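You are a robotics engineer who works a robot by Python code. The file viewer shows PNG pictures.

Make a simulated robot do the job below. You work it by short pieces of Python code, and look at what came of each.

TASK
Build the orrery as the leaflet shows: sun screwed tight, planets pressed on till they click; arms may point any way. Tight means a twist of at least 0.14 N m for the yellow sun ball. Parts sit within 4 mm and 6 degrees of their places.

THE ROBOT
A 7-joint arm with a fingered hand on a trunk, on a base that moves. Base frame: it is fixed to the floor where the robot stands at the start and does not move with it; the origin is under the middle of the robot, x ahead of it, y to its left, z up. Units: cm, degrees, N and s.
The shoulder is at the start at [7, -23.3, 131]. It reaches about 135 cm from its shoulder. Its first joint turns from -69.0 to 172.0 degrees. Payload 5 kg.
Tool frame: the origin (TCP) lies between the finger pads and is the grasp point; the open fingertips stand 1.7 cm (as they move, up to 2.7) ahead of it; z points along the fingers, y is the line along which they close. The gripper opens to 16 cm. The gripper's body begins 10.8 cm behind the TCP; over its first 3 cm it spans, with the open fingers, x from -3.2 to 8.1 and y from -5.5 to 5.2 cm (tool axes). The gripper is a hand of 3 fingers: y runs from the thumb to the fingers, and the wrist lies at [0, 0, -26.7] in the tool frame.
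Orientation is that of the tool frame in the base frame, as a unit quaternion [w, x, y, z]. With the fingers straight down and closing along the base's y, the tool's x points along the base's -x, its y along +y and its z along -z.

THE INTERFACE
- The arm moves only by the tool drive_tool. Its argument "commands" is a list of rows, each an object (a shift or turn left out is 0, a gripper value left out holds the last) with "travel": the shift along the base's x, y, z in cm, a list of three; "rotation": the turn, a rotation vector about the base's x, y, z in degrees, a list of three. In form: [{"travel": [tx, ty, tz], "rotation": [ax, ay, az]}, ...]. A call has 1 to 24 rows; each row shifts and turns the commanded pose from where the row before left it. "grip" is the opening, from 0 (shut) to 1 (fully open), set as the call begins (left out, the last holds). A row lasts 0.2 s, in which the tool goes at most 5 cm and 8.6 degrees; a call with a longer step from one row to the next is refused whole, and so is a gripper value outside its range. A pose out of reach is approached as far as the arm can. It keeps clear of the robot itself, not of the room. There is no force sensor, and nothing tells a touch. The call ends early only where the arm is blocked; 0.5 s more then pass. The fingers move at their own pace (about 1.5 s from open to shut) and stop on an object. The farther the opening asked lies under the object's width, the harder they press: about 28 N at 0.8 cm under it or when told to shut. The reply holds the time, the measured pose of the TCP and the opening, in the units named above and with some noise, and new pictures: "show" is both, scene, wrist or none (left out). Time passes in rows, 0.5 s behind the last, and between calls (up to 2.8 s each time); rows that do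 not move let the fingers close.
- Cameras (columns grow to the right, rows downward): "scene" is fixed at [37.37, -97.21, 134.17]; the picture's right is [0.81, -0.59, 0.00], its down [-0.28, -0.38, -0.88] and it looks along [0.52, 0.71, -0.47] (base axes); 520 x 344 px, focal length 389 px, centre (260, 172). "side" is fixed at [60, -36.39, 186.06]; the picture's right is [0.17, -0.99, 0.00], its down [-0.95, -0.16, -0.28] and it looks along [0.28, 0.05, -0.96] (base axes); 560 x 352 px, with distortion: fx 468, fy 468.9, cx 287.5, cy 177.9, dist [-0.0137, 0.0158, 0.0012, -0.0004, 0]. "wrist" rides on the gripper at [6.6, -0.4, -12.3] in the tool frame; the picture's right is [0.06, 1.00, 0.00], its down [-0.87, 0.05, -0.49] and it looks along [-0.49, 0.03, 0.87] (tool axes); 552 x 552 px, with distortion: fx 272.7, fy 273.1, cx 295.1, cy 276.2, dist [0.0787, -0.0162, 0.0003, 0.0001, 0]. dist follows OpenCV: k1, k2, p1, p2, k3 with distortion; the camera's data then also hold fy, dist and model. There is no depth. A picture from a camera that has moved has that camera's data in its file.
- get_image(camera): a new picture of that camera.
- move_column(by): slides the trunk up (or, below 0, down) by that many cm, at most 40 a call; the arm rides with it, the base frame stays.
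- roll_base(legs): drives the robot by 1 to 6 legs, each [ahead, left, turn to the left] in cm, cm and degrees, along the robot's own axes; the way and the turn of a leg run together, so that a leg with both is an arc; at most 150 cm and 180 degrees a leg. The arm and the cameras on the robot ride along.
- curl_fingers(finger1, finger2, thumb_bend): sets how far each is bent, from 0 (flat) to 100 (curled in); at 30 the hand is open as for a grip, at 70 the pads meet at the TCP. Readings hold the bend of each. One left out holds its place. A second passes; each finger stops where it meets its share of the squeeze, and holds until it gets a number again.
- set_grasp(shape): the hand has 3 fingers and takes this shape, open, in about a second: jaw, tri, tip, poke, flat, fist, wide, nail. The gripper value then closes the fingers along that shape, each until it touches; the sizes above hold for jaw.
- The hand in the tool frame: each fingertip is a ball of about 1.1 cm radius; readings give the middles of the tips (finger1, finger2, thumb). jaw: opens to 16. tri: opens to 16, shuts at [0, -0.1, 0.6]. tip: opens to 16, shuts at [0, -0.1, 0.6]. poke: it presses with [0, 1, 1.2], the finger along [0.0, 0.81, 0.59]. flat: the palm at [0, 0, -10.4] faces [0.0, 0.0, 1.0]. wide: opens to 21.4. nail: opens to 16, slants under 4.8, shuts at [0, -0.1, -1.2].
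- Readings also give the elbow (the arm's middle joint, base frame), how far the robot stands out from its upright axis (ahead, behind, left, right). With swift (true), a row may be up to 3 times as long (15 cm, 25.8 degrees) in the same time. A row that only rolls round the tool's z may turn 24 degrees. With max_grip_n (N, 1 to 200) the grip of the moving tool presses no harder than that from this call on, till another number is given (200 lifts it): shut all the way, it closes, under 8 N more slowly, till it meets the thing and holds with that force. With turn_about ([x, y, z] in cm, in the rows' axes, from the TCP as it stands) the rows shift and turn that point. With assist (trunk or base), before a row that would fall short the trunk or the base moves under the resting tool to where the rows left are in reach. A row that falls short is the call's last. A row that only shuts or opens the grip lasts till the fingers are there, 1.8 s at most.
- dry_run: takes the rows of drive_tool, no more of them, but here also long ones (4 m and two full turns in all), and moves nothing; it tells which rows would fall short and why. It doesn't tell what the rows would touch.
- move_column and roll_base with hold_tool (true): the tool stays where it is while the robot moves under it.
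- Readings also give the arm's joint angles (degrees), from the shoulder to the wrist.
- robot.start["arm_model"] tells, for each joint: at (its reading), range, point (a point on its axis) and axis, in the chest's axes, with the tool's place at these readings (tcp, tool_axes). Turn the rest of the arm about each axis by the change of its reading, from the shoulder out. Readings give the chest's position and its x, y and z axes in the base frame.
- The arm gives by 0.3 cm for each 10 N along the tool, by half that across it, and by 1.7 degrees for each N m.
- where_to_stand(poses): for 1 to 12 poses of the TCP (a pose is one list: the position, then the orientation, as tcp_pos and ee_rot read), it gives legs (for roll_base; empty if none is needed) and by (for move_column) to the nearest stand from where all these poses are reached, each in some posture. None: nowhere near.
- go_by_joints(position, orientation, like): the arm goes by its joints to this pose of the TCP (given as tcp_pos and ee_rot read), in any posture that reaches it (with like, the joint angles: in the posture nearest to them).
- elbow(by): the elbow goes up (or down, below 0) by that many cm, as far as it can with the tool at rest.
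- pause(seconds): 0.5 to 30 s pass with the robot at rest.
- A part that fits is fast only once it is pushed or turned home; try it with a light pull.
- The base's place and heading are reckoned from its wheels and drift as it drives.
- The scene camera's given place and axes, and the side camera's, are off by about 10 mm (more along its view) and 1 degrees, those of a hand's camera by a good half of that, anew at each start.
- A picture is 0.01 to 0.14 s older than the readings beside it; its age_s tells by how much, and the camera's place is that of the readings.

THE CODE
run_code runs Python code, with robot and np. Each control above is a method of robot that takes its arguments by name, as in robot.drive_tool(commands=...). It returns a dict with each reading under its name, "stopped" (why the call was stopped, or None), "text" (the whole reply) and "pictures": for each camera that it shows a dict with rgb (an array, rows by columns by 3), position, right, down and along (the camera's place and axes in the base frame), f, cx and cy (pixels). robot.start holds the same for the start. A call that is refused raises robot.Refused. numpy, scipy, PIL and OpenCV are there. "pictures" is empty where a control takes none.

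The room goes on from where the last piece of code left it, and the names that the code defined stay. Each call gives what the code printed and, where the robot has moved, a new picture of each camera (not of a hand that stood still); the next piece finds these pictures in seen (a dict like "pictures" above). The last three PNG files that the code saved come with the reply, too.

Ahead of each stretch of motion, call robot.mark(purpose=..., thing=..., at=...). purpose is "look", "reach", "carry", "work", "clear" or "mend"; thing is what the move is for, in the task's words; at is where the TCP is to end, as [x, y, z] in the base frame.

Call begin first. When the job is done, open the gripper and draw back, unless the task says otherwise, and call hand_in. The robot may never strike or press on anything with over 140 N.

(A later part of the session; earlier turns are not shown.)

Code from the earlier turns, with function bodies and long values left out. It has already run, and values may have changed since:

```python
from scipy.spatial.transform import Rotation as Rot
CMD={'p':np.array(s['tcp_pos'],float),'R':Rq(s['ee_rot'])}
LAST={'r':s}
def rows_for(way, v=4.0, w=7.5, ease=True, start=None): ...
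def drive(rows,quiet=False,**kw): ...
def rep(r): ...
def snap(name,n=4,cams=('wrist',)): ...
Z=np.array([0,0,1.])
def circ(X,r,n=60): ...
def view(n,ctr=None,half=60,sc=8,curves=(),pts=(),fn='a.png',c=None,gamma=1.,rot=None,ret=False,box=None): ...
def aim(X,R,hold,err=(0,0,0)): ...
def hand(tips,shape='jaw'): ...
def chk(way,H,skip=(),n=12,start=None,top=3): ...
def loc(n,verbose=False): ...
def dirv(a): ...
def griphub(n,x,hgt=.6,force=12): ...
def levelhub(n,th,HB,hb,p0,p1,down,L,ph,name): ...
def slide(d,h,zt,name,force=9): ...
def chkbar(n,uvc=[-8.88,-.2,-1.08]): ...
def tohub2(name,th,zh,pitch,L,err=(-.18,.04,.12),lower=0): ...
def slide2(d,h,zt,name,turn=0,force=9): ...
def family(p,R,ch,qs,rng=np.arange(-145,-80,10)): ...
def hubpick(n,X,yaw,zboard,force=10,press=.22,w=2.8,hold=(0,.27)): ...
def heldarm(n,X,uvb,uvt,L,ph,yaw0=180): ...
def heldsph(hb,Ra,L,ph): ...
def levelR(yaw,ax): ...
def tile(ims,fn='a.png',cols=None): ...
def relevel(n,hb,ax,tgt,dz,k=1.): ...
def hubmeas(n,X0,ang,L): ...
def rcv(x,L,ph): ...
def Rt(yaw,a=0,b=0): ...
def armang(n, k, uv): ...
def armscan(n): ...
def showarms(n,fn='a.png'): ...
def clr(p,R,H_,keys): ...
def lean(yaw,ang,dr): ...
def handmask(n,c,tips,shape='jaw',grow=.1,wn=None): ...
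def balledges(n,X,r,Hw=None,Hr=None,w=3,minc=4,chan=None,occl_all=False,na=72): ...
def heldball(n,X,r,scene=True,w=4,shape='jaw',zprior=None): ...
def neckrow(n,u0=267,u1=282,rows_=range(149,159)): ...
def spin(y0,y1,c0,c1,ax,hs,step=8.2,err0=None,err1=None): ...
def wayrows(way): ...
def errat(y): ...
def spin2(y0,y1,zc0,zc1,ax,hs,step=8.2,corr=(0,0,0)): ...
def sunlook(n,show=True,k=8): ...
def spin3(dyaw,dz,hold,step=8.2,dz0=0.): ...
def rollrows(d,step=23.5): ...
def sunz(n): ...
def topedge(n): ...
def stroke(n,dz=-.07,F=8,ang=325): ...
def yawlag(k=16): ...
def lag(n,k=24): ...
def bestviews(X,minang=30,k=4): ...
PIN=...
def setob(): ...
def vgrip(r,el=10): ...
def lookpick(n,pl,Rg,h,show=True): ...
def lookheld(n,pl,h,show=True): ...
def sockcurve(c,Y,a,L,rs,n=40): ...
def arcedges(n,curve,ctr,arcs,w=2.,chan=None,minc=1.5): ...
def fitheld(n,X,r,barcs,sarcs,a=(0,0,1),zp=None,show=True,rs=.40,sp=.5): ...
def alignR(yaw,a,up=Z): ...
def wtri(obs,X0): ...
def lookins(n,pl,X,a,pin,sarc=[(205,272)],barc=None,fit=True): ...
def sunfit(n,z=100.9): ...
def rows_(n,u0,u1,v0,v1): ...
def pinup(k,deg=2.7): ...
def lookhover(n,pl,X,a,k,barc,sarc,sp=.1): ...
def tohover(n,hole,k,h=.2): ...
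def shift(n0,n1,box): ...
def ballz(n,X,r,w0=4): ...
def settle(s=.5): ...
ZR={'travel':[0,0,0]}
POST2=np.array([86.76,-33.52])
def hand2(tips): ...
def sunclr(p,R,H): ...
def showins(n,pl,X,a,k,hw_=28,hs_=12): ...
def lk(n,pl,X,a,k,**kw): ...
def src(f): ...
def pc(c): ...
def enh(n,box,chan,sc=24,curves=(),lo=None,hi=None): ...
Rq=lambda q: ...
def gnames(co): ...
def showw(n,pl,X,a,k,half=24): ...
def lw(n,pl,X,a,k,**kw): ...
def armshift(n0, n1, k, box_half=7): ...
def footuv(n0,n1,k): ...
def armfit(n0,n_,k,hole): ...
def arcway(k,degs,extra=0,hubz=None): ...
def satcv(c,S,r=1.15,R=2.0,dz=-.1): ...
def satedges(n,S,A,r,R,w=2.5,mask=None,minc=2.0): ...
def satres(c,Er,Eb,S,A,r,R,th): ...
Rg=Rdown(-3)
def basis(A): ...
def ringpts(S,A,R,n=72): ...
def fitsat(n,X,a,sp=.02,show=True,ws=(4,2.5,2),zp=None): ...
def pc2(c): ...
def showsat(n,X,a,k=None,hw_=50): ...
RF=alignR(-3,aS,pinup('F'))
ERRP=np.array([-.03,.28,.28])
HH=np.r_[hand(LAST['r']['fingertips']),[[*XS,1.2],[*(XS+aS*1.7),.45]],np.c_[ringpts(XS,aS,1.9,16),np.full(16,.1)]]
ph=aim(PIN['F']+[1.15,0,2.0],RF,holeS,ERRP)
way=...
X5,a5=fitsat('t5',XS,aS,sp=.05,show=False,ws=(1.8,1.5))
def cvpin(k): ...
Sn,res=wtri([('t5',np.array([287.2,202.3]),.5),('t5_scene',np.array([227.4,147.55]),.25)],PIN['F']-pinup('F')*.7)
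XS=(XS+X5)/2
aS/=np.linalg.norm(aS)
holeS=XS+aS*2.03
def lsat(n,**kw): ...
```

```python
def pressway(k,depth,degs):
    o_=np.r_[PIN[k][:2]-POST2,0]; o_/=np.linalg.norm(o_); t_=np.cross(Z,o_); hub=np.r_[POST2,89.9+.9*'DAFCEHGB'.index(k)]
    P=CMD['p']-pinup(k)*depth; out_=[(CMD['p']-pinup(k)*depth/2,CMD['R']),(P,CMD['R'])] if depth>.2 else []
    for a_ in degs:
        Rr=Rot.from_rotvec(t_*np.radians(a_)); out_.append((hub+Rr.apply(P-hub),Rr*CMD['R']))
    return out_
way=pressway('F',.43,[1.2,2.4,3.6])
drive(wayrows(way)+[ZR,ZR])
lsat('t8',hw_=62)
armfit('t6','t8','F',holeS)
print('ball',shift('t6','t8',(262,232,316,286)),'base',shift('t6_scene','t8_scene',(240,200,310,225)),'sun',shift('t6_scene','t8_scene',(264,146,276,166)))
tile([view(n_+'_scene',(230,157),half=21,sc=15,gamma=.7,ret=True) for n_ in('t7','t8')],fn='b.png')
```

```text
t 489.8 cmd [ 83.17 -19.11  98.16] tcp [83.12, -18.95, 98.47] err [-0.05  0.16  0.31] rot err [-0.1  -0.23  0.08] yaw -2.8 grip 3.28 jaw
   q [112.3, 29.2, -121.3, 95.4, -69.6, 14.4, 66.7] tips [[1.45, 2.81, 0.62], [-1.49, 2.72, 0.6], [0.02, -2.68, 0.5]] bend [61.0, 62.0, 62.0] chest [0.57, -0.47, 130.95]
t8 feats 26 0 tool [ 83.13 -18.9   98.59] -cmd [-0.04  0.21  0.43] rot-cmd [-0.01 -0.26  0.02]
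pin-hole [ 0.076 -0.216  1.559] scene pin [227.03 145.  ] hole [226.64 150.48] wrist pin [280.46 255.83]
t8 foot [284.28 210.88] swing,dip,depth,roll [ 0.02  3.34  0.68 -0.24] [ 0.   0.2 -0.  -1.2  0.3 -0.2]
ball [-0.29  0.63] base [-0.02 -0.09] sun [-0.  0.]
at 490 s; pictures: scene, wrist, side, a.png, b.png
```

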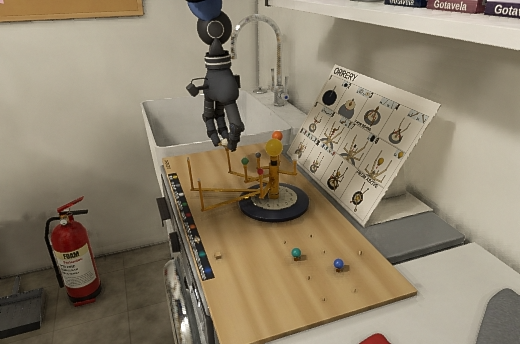

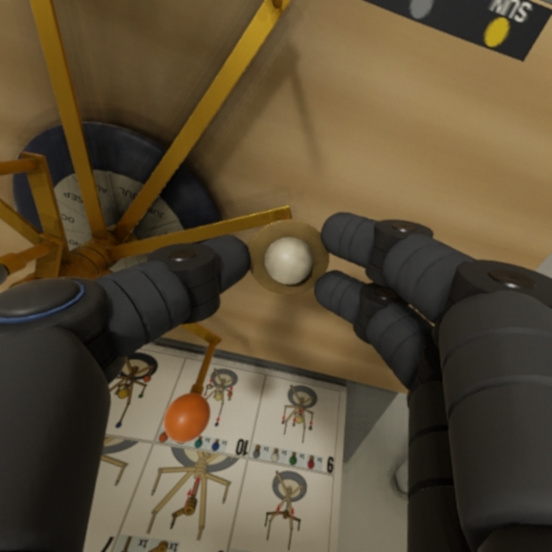

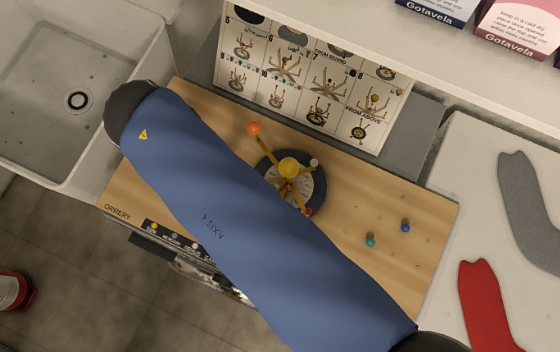

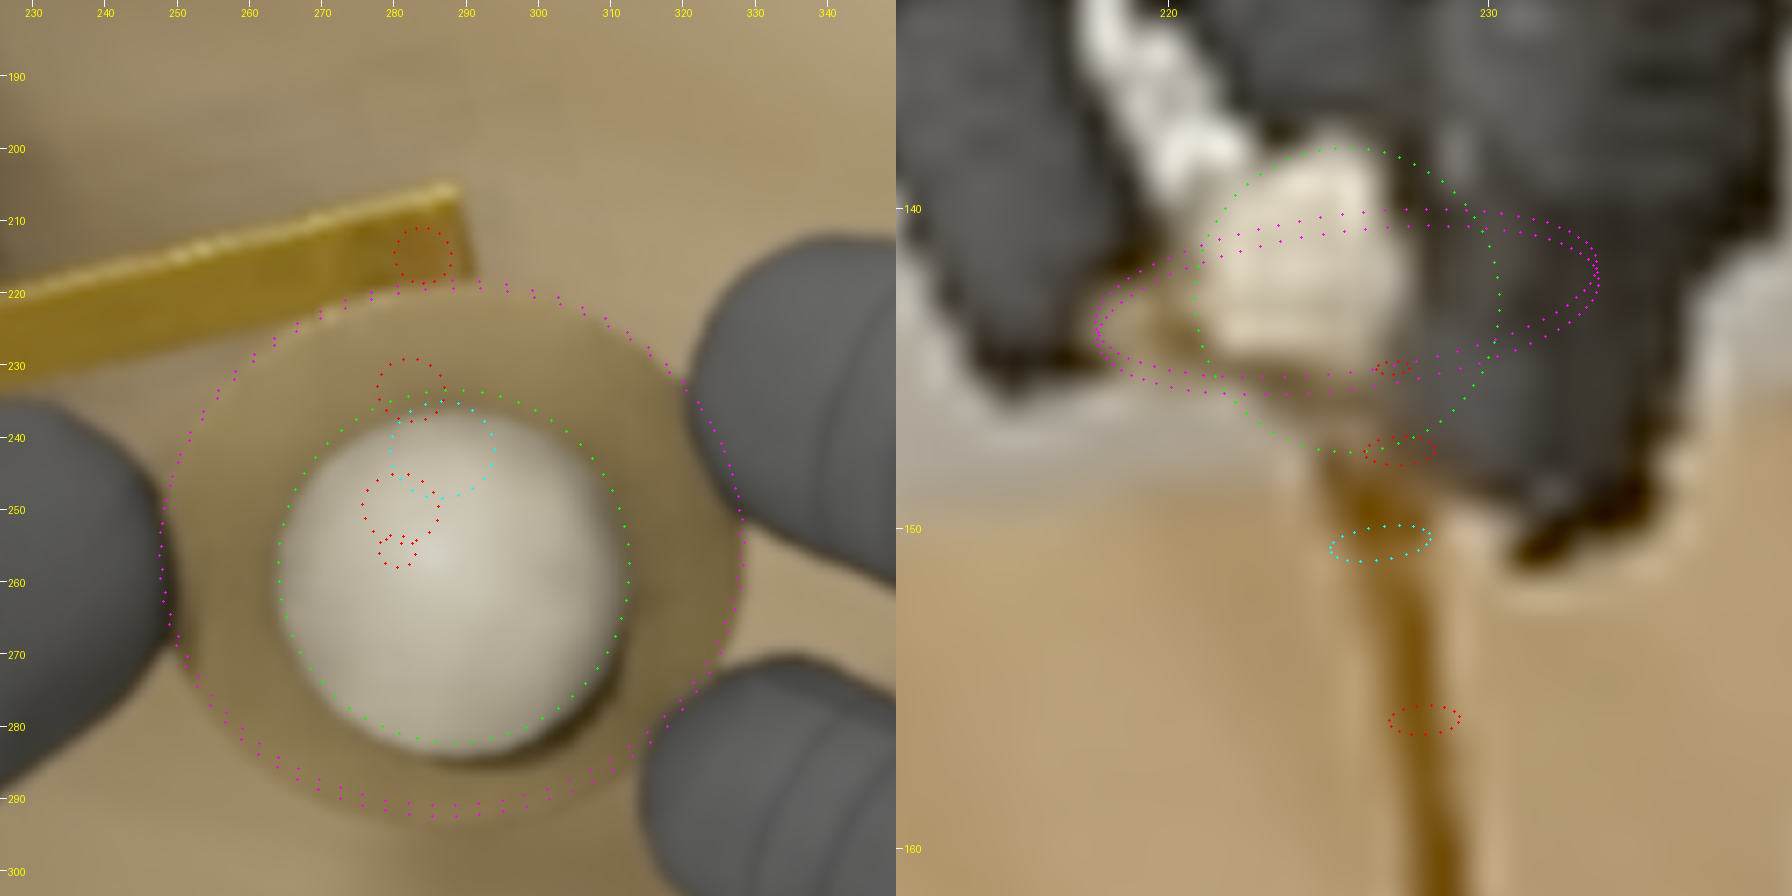

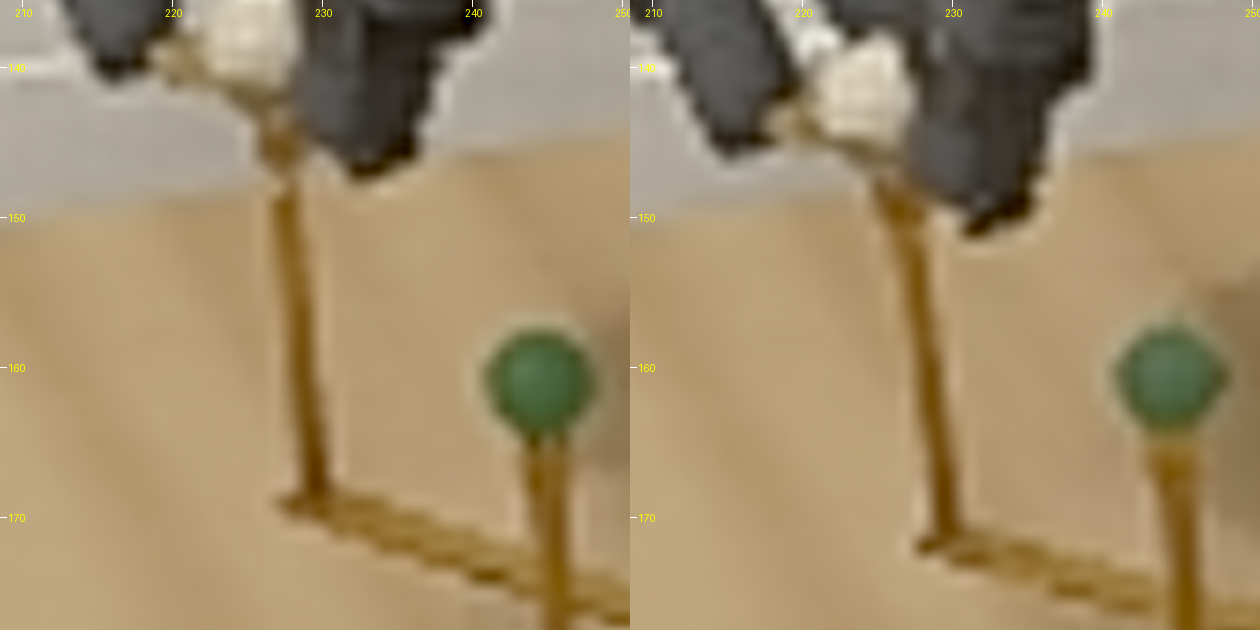

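```python
drive(wayrows(pressway('F',.06,[.3,.6]))+[ZR,ZR])
lsat('t9',hw_=62)
armfit('t6','t9','F',holeS)
print('ball',shift('t6','t9',(262,232,316,286)),'base',shift('t6_scene','t9_scene',(240,200,310,225)),'sun',shift('t6_scene','t9_scene',(264,146,276,166)))
tile([view(n_+'_scene',(230,157),half=21,sc=15,gamma=.7,ret=True) for n_ in('t7','t8','t9')],fn='b.png')
```

```text
t 490.7 cmd [ 83.15 -19.05  97.94] tcp [83.08, -18.84, 98.28] err [-0.07  0.21  0.34] rot err [-0.09 -0.08  0.07] yaw -2.8 grip 3.28 jaw
   q [112.2, 29.0, -121.4, 95.5, -69.8, 14.0, 67.0] tips [[1.45, 2.81, 0.62], [-1.52, 2.8, 0.64], [0.02, -2.68, 0.5]] bend [61.0, 62.0, 62.0] chest [0.56, -0.46, 130.95]
t9 feats 26 0 tool [ 83.06 -18.88  98.4 ] -cmd [-0.09  0.17  0.45] rot-cmd [ 0.01 -0.15  0.03]
pin-hole [ 0.141 -0.207  1.753] scene pin [227.03 145.  ] hole [226.48 151.26] wrist pin [280.01 258.73]
t9 foot [284.47 211.7 ] swing,dip,depth,roll [ 0.24  3.55  0.82 -0.32] [ 0.1 -0.   0.  -0.1 -0.  -0.2]
ball [-0.    1.11] base [-0.01 -0.09] sun [ 0.1  -0.01]
at 491 s; pictures: scene, wrist, side, a.png, b.png
```

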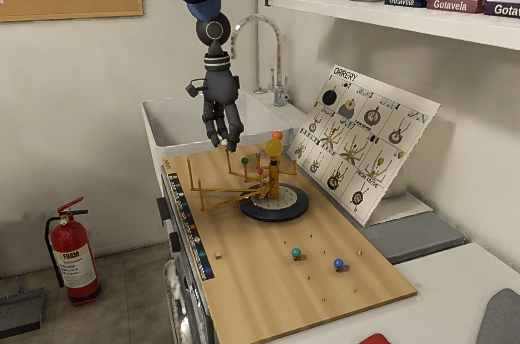

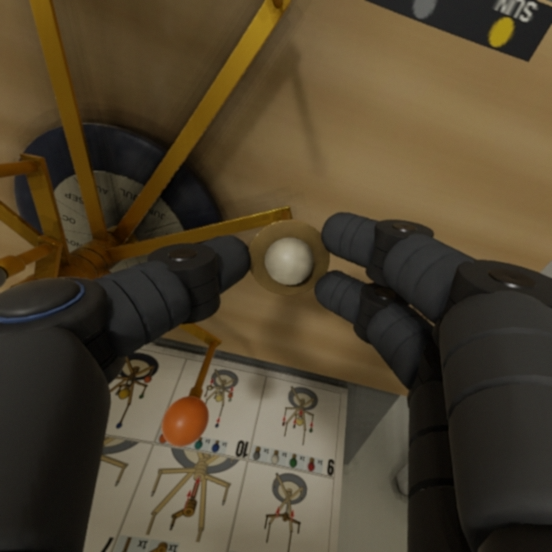

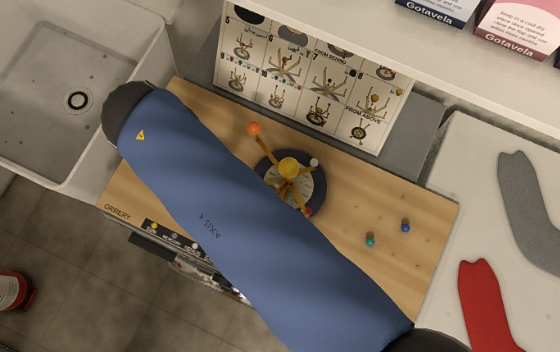

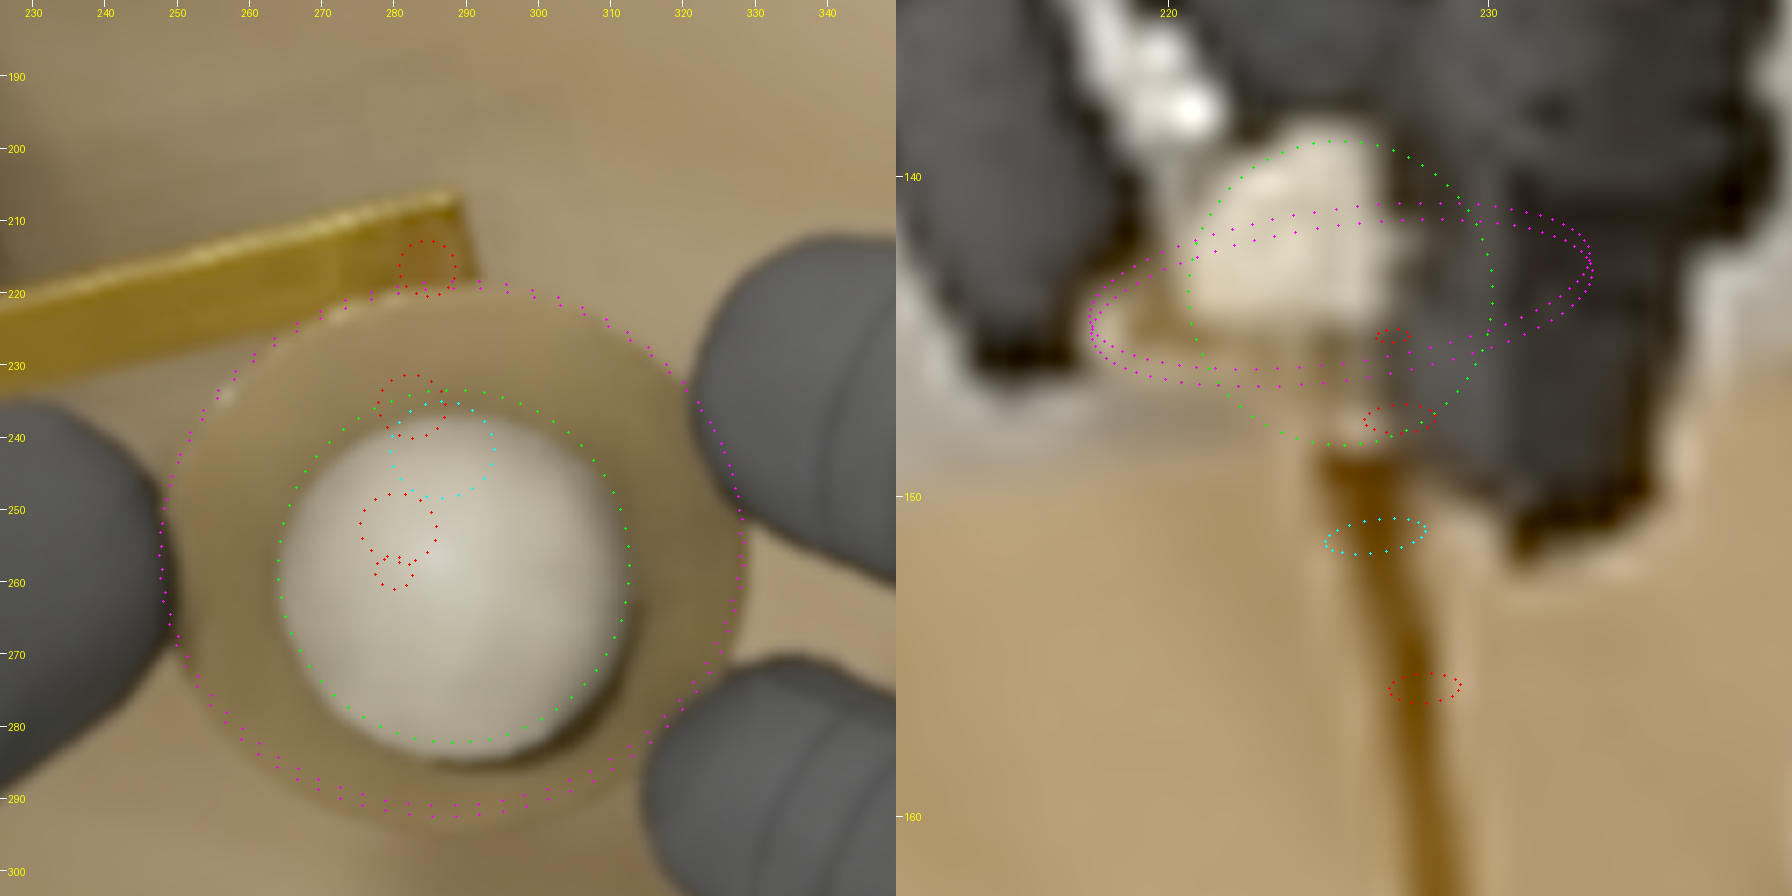

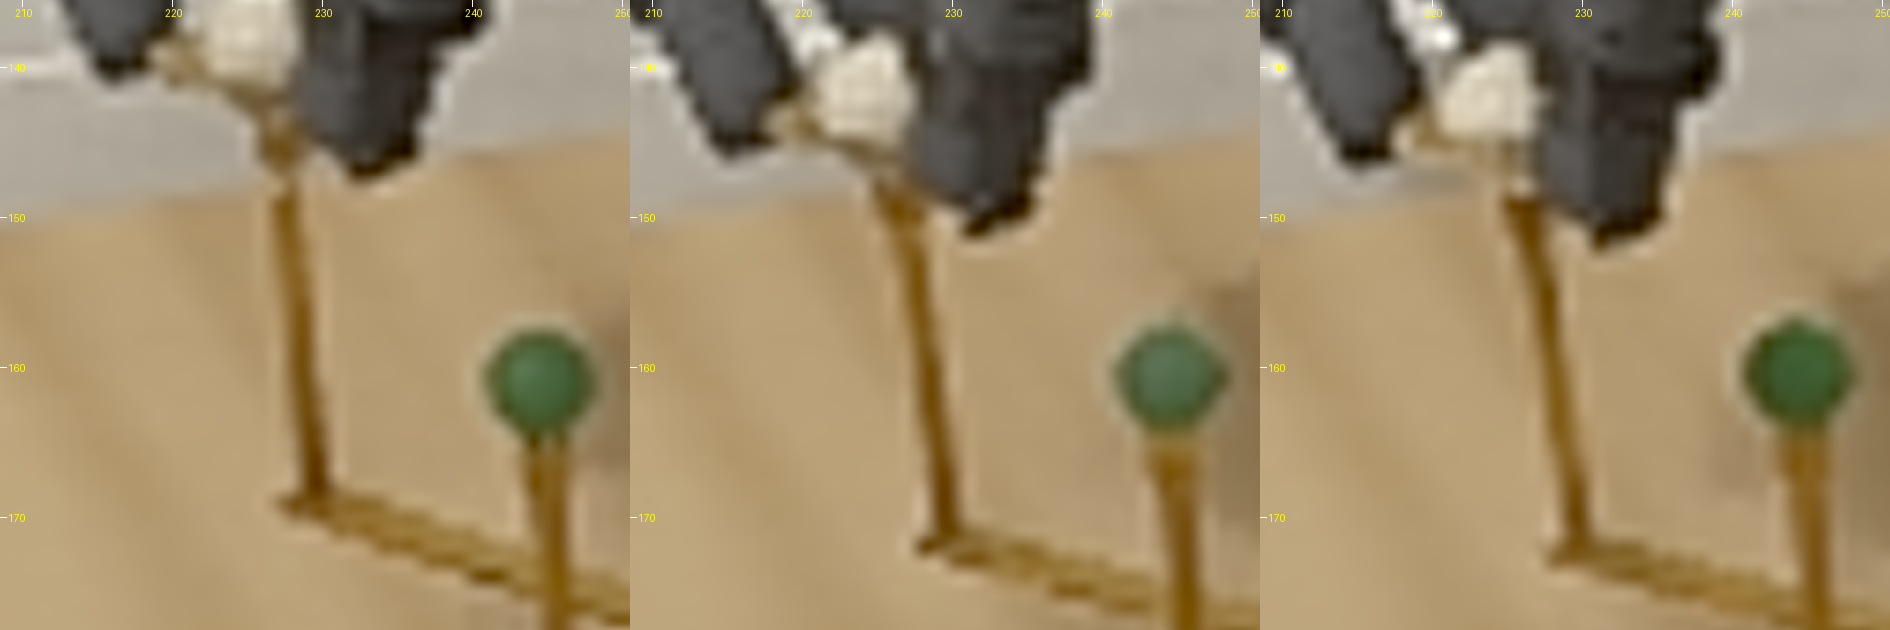

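```python
for n_ in('t6','t7','t8','t9'):
    X_,a_=fitsat(n_,XS+[0,0,{'t8':-.06,'t9':-.12}.get(n_,0)],aS,sp=.05,show=(n_=='t9'),ws=(2,1.6,1.5))
    if n_ in('t7','t8','t9'): armfit('t6',n_,'F',X_+a_*2.03)
```

```text
t6 centre [-0.045  0.351  0.847] axis [-0.002 -0.086  0.996] hole [-0.048  0.177  2.869] world [ 83.278 -18.916  99.569] down [ 0.014 -0.062 -0.998] n 44 32 err 0.007
t7 centre [-0.015  0.347  0.804] axis [-0.006 -0.073  0.997] hole [-0.027  0.2    2.829] world [ 83.33  -18.902  99.02 ] down [ 0.019 -0.049 -0.999] n 40 32 err 0.007
t7 foot [282.9  208.95] swing,dip,depth,roll [-0.08  0.16  0.35  1.01] [-0.2  0.1 -0.  -0.3  0.2  0.7]
t8 centre [0.054 0.331 0.595] axis [ 0.    -0.051  0.999] hole [0.054 0.228 2.622] world [ 83.115 -18.591  97.983] down [ 0.031 -0.088 -0.996] n 39 32 err 0.005
t8 foot [284.27 210.87] swing,dip,depth,roll [-0.04  3.53  0.5  -0.26] [ 0.   0.1 -0.  -1.1  0.3 -0.2]
t9 centre [0.054 0.352 0.545] axis [-0.004 -0.05   0.999] hole [0.046 0.25  2.572] world [ 83.046 -18.556  97.833] down [ 0.036 -0.098 -0.995] n 39 33 err 0.005
t9 foot [284.47 211.7 ] swing,dip,depth,roll [ 0.14  3.9   0.55 -0.33] [ 0.1 -0.   0.   0.  -0.  -0.2]
at 491 s; pictures: a.png
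```

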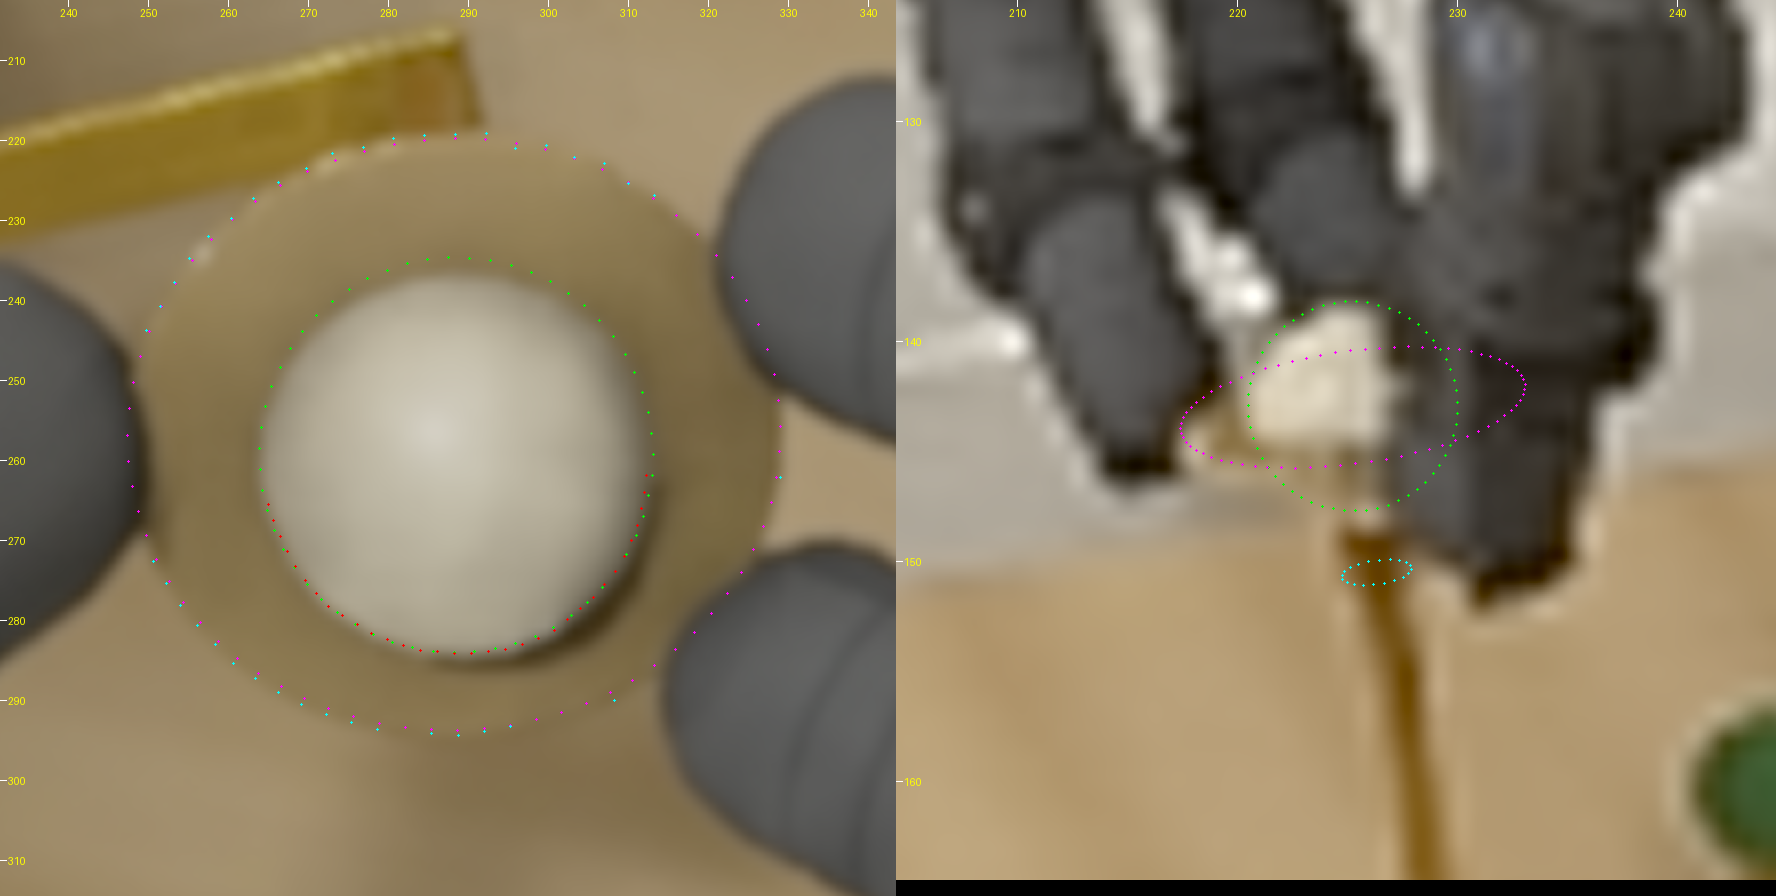

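```python
drive([ZR]+wayrows(pressway('F',.1,[.1,.25]))+[ZR,ZR],grip=.2/16,max_grip_n=6)
lsat('t10',hw_=62)
X_,a_=fitsat('t10',[.05,.35,.55],[0,-.05,.999],sp=.05,show=False,ws=(2,1.6,1.5))
armfit('t6','t10','F',X_+a_*2.03); armfit('t6','t10','F',holeS)
print('ball',shift('t6','t10',(262,232,316,286)),'base',shift('t6_scene','t10_scene',(240,200,310,225)),'sun',shift('t6_scene','t10_scene',(264,146,276,166)))
tile([view(n_+'_scene',(230,157),half=21,sc=15,gamma=.7,ret=True) for n_ in('t8','t9','t10')],fn='b.png')
```

```text
t 491.9 cmd [ 83.15 -19.03  97.78] tcp [83.1, -18.73, 98.13] err [-0.05  0.3   0.35] rot err [ 0.27 -0.13  0.07] yaw -2.8 grip 3.2 jaw
   q [112.0, 28.9, -121.4, 95.5, -69.7, 13.9, 67.0] tips [[1.45, 2.81, 0.62], [-1.48, 2.64, 0.51], [0.1, -2.61, 0.48]] bend [62.0, 62.0, 63.0] chest [0.55, -0.45, 130.95]
t10 feats 26 0 tool [ 83.04 -18.83  98.2 ] -cmd [-0.11  0.2   0.42] rot-cmd [ 0.29 -0.12  0.05]
pin-hole [ 0.166 -0.261  1.949] scene pin [227.03 145.  ] hole [226.32 151.92] wrist pin [278.58 260.98]
t10 centre [0.064 0.347 0.53 ] axis [-0.006 -0.071  0.997] hole [0.052 0.202 2.555] world [ 83.01  -18.507  97.653] down [ 0.037 -0.118 -0.992] n 38 32 err 0.006
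t10 foot [283.42 211.47] swing,dip,depth,roll [ 0.36  4.32  0.61 -0.  ] [-0.   0.1 -0.  -0.8  0.2 -0. ]
t10 foot [283.42 211.47] swing,dip,depth,roll [ 0.34  4.42  0.79 -0.12] [-0.   0.1 -0.  -0.8  0.2 -0.1]
ball [-0.    0.94] base [-0.01 -0.09] sun [0.04 0.06]
at 492 s; pictures: scene, wrist, side, a.png, b.png
```

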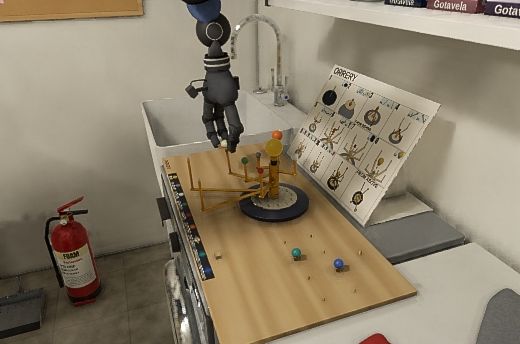

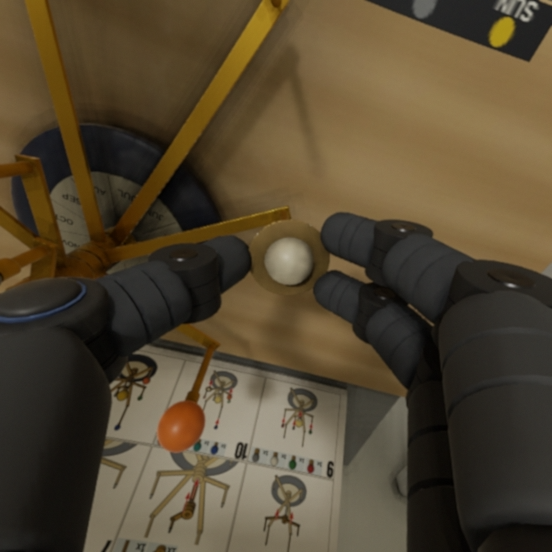

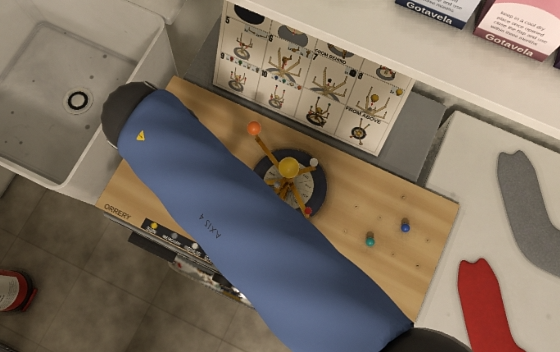

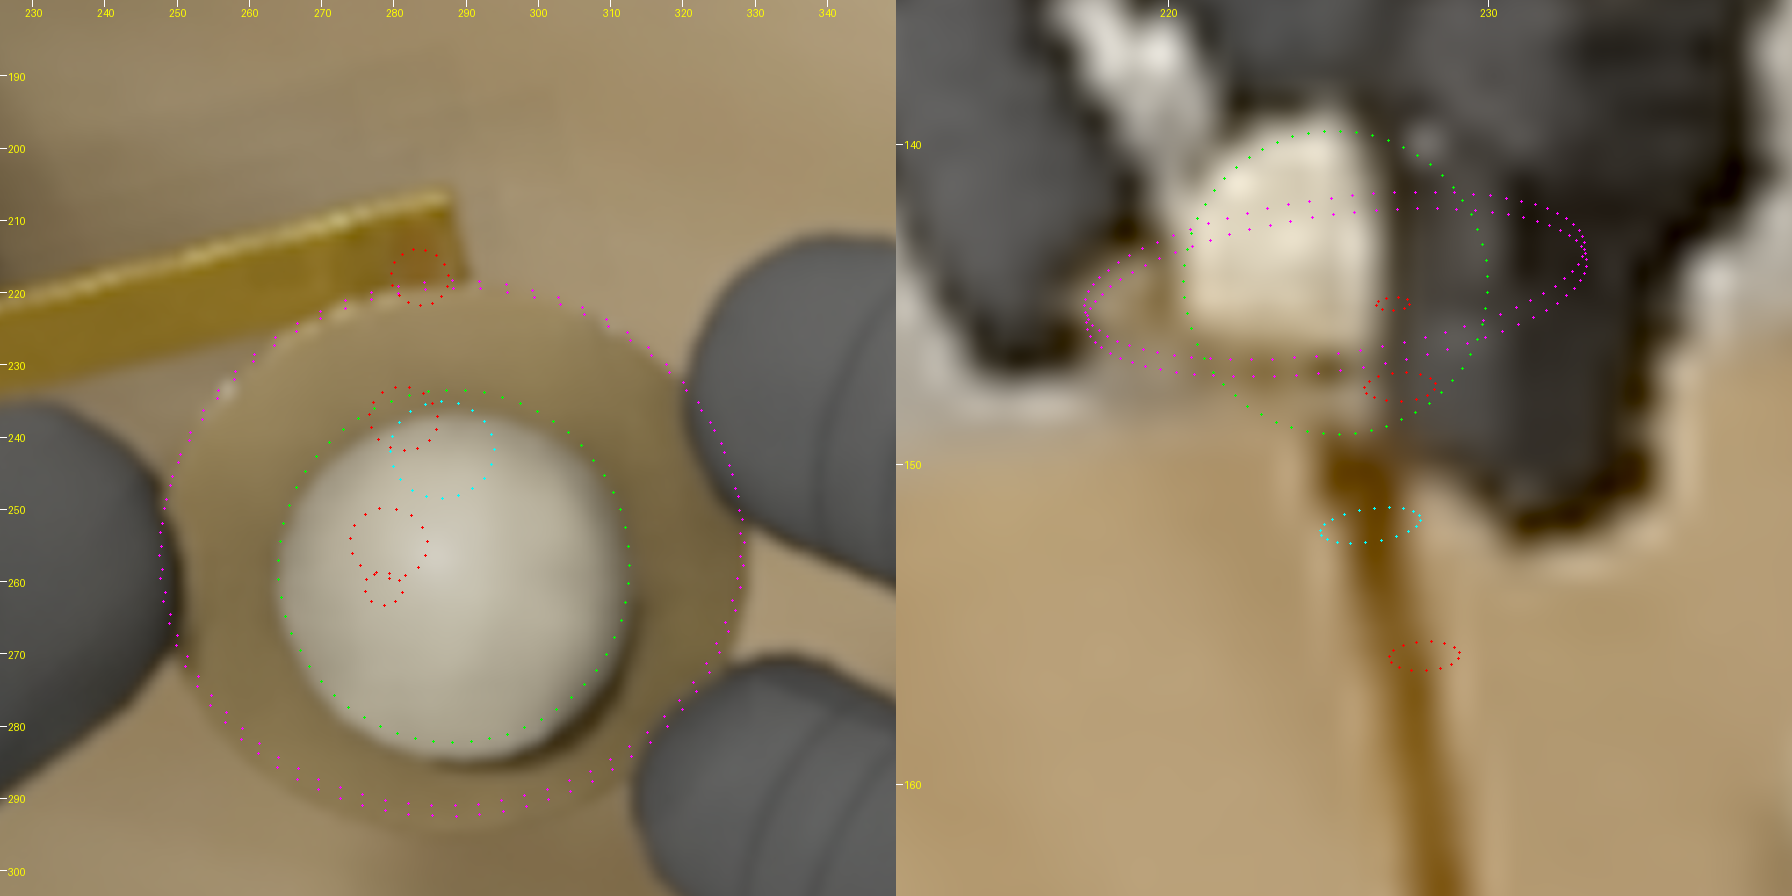

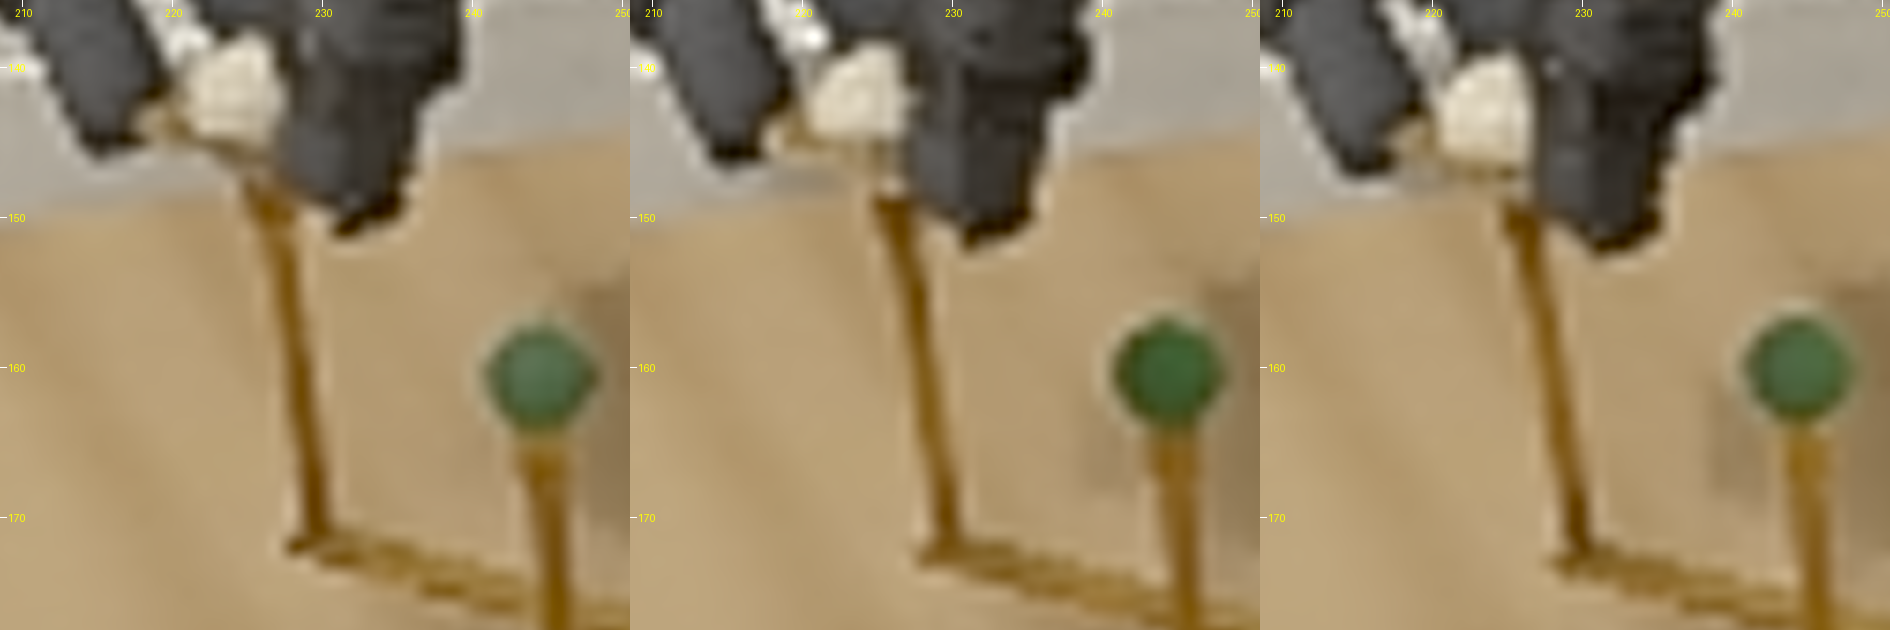

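```python
drive(wayrows(pressway('F',.1,[.35,.7]))+[ZR,ZR])
lsat('t11',hw_=62)
X_,a_=fitsat('t11',[.05,.35,.55],[0,-.05,.999],sp=.05,show=False,ws=(2,1.6,1.5))
armfit('t6','t11','F',X_+a_*2.03); armfit('t6','t11','F',holeS)
print('ball',shift('t6','t11',(262,232,316,286)),'base',shift('t6_scene','t11_scene',(240,200,310,225)),'sun',shift('t6_scene','t11_scene',(264,146,276,166)))
tile([view(n_+'_scene',(230,157),half=21,sc=15,gamma=.7,ret=True) for n_ in('t9','t10','t11')],fn='b.png')
```

```text
t 492.8 cmd [ 83.13 -18.96  97.49] tcp [83.13, -18.73, 97.94] err [-0.    0.23  0.45] rot err [0.37 0.05 0.06] yaw -2.8 grip 3.16 jaw
   q [111.9, 28.5, -121.5, 95.4, -70.0, 13.6, 67.2] tips [[1.51, 2.71, 0.6], [-1.48, 2.64, 0.51], [0.1, -2.61, 0.48]] bend [62.0, 62.0, 63.0] chest [0.55, -0.45, 130.95]
t11 feats 28 0 tool [ 83.04 -18.75  98.  ] -cmd [-0.09  0.22  0.5 ] rot-cmd [ 0.38 -0.03  0.04]
pin-hole [ 0.161 -0.32   2.15 ] scene pin [227.03 145.  ] hole [226.26 152.57] wrist pin [276.55 262.79]
t11 centre [0.06  0.33  0.484] axis [-0.001 -0.068  0.998] hole [0.057 0.192 2.509] world [ 83.014 -18.442  97.495] down [ 0.034 -0.124 -0.992] n 39 32 err 0.006
t11 foot [283.13 211.75] swing,dip,depth,roll [ 0.29  5.02  0.58 -0.12] [ 0.   0.1 -0.  -0.7  0.2 -0.1]
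t11 foot [283.13 211.75] swing,dip,depth,roll [ 0.24  5.24  0.77 -0.25] [ 0.   0.1 -0.  -0.7  0.2 -0.2]
ball [-0.33  1.51] base [ 0.   -0.07] sun [0.02 0.  ]
at 493 s; pictures: scene, wrist, side, a.png, b.png
```

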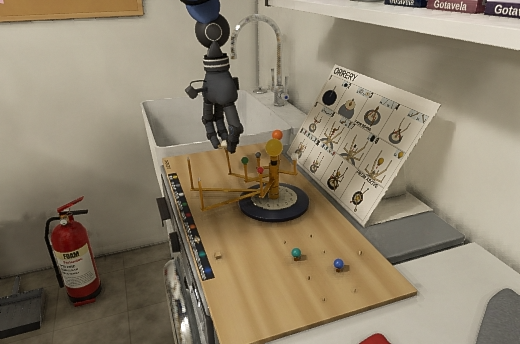

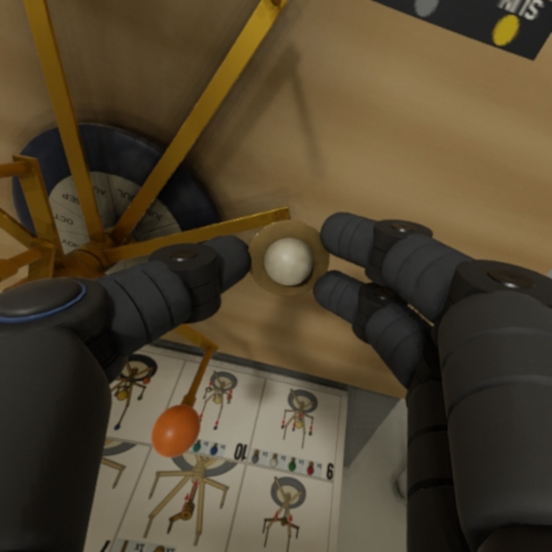

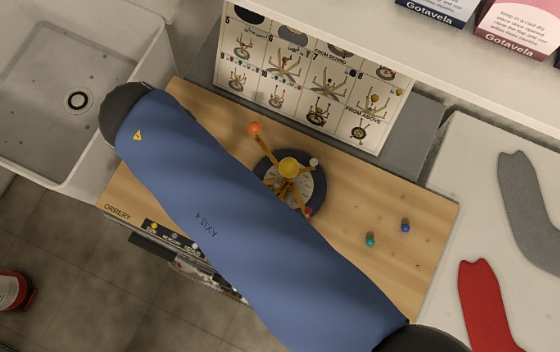

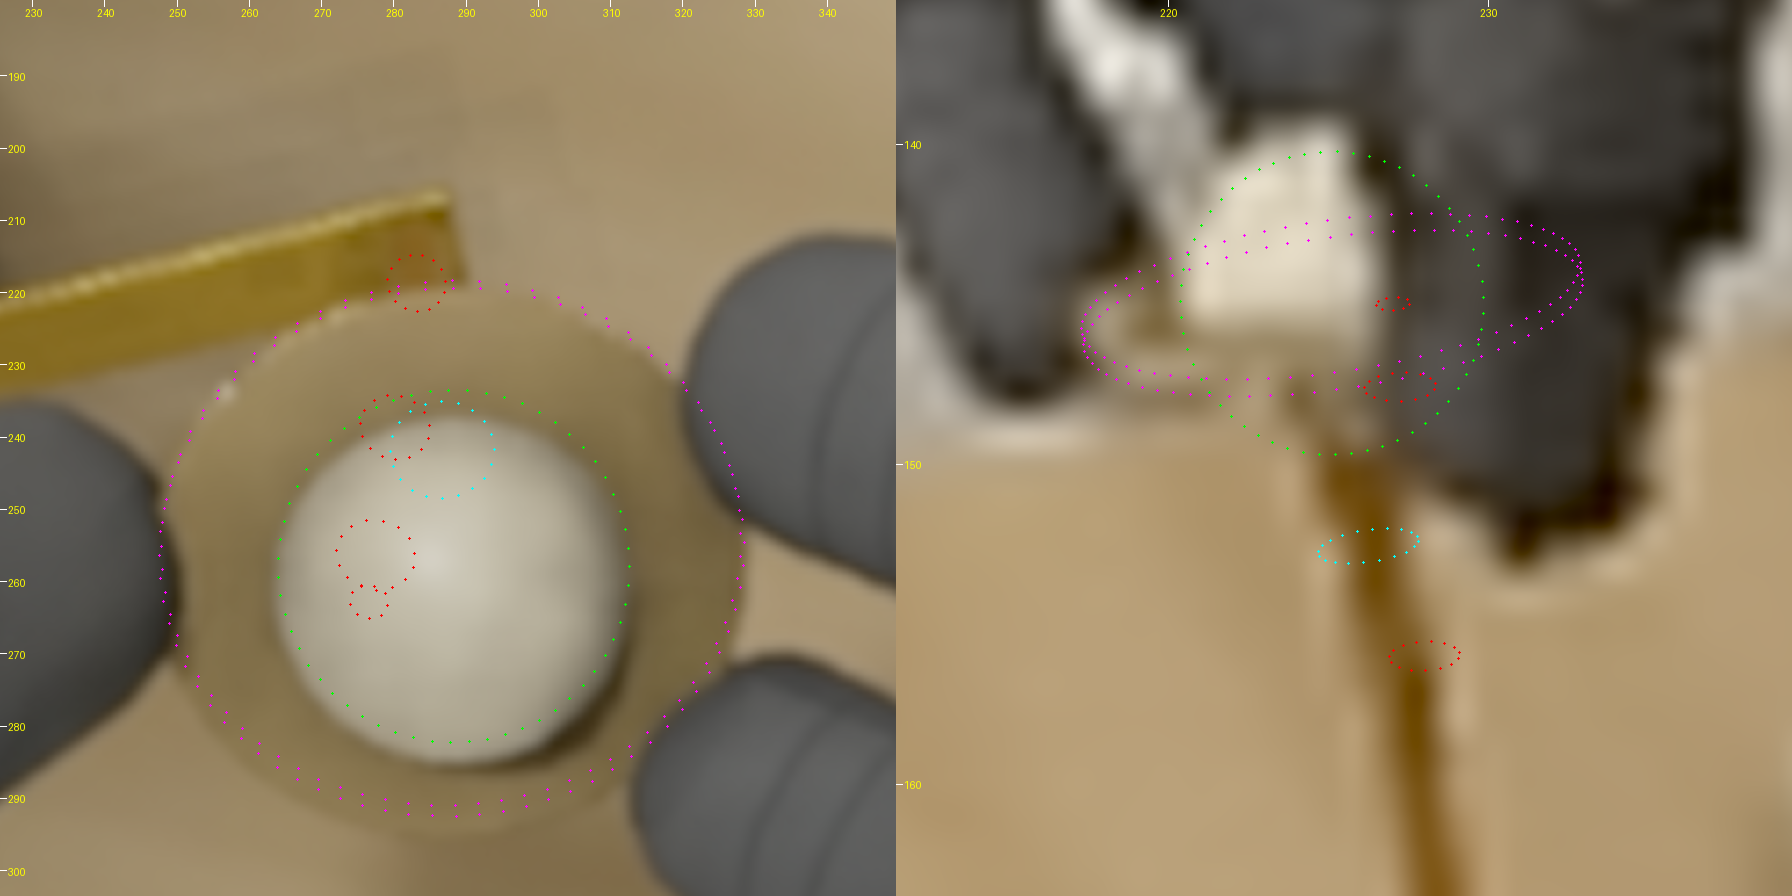

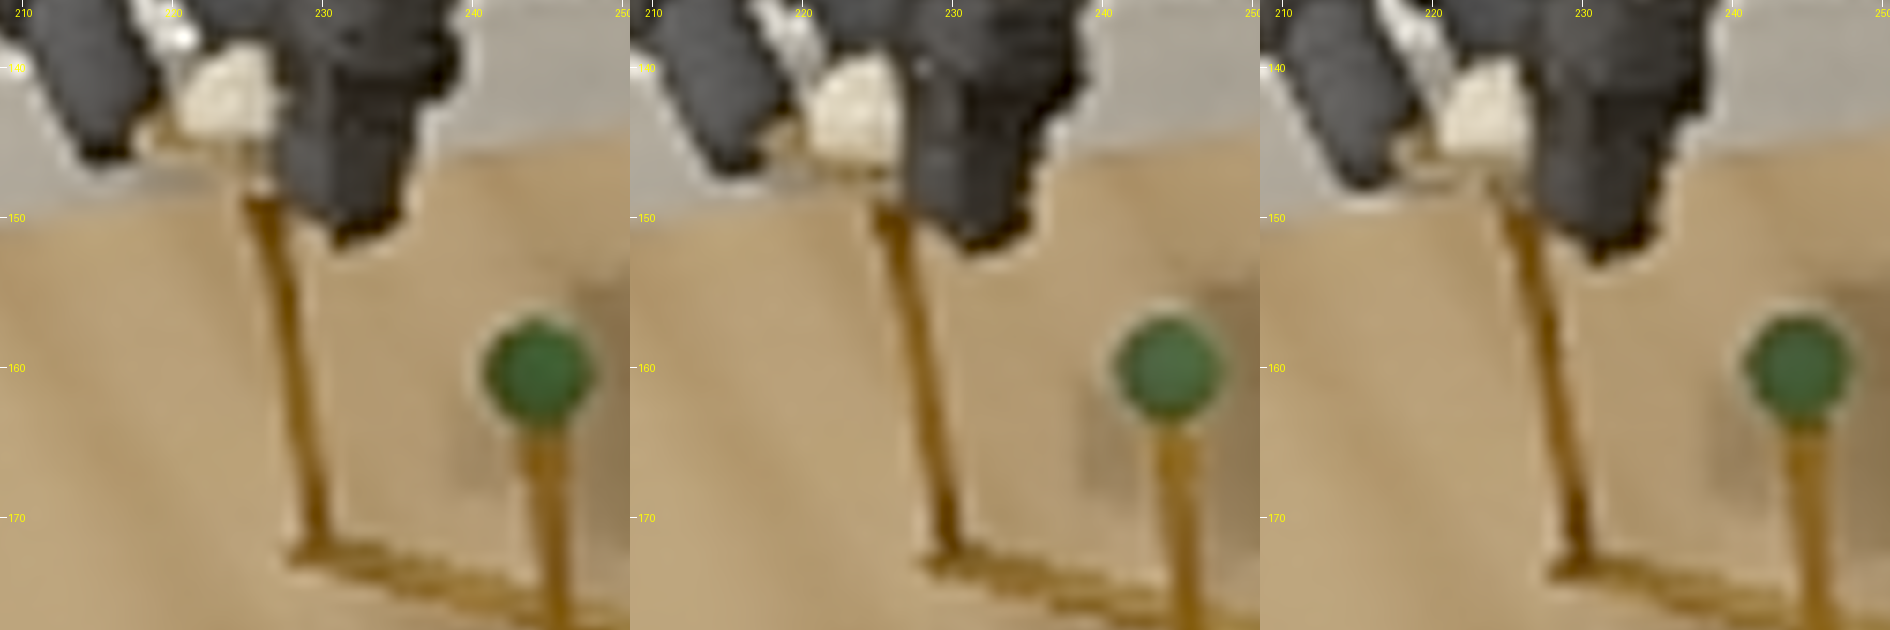

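```python
way=arcway('F',[-2,-5,-8,-10.5,-12],extra=.25)
chk([(p_+ERRP,R__) for p_,R__ in way],hand(LAST['r']['fingertips']),skip=('risF','armF'))
robot.mark(purpose='work',thing='light pull on Saturn to check the click',at=[float(x) for x in way[-1][0]])
drive(wayrows(way)+[ZR,ZR])
lsat('t12',hw_=62)
X_,a_=fitsat('t12',[.05,.35,.6],[0,-.05,.999],sp=.05,show=False,ws=(3,2,1.6,1.5))
print('ball',shift('t6','t12',(262,232,316,286)),'base',shift('t6_scene','t12_scene',(240,200,310,225)),'sun',shift('t6_scene','t12_scene',(264,146,276,166)))
tile([view(n_+'_scene',(232,153),half=23,sc=13.5,gamma=.7,ret=True) for n_ in('t7','t11','t12')],fn='b.png')
```

```text
-> [ 83.1 -18.9  98.3] [('mer', 6.32), ('sun', 6.67), ('ear', 7.13)]
 -> [ 83.2 -19.2  99.2] [('sun', 6.3), ('mer', 6.3), ('ear', 7.2)]
 -> [ 83.3 -19.6 100. ] [('sun', 5.9), ('mer', 6.08), ('ear', 7.06)]
 -> [ 83.4 -20.  100.6] [('sun', 5.59), ('mer', 5.93), ('risB', 6.95)]
 -> [ 83.5 -20.2 101. ] [('sun', 5.42), ('mer', 5.86), ('risB', 6.9)]
t 494.3 cmd [ 83.49 -20.45 100.74] tcp [83.41, -20.2, 100.92] err [-0.08  0.25  0.18] rot err [ 0.02 -0.35  0.37] yaw -2.6 grip 3.08 jaw
   q [112.4, 35.1, -119.0, 94.2, -66.2, 21.3, 61.8] tips [[1.51, 2.71, 0.6], [-1.54, 2.62, 0.63], [0.1, -2.61, 0.48]] bend [62.0, 62.0, 63.0] chest [0.58, -0.54, 130.92]
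t12 feats 28 0 tool [ 83.45 -20.2  101.04] -cmd [-0.04  0.25  0.3 ] rot-cmd [ 0.02 -0.5   0.31]
pin-hole [-0.136  0.597 -0.95 ] scene pin [227.02 145.  ] hole [228.56 142.1 ] wrist pin [295.02 233.17]
t12 centre [-0.025  0.333  0.904] axis [-0.019 -0.073  0.997] hole [-0.063  0.185  2.928] world [ 83.487 -19.747 100.187] down [ 0.009  0.066 -0.998] n 42 32 err 0.007
ball [ 0.07 -0.95] base [-0.01  0.07] sun [-0.02  0.08]
at 494 s; pictures: scene, wrist, side, a.png, b.png
```

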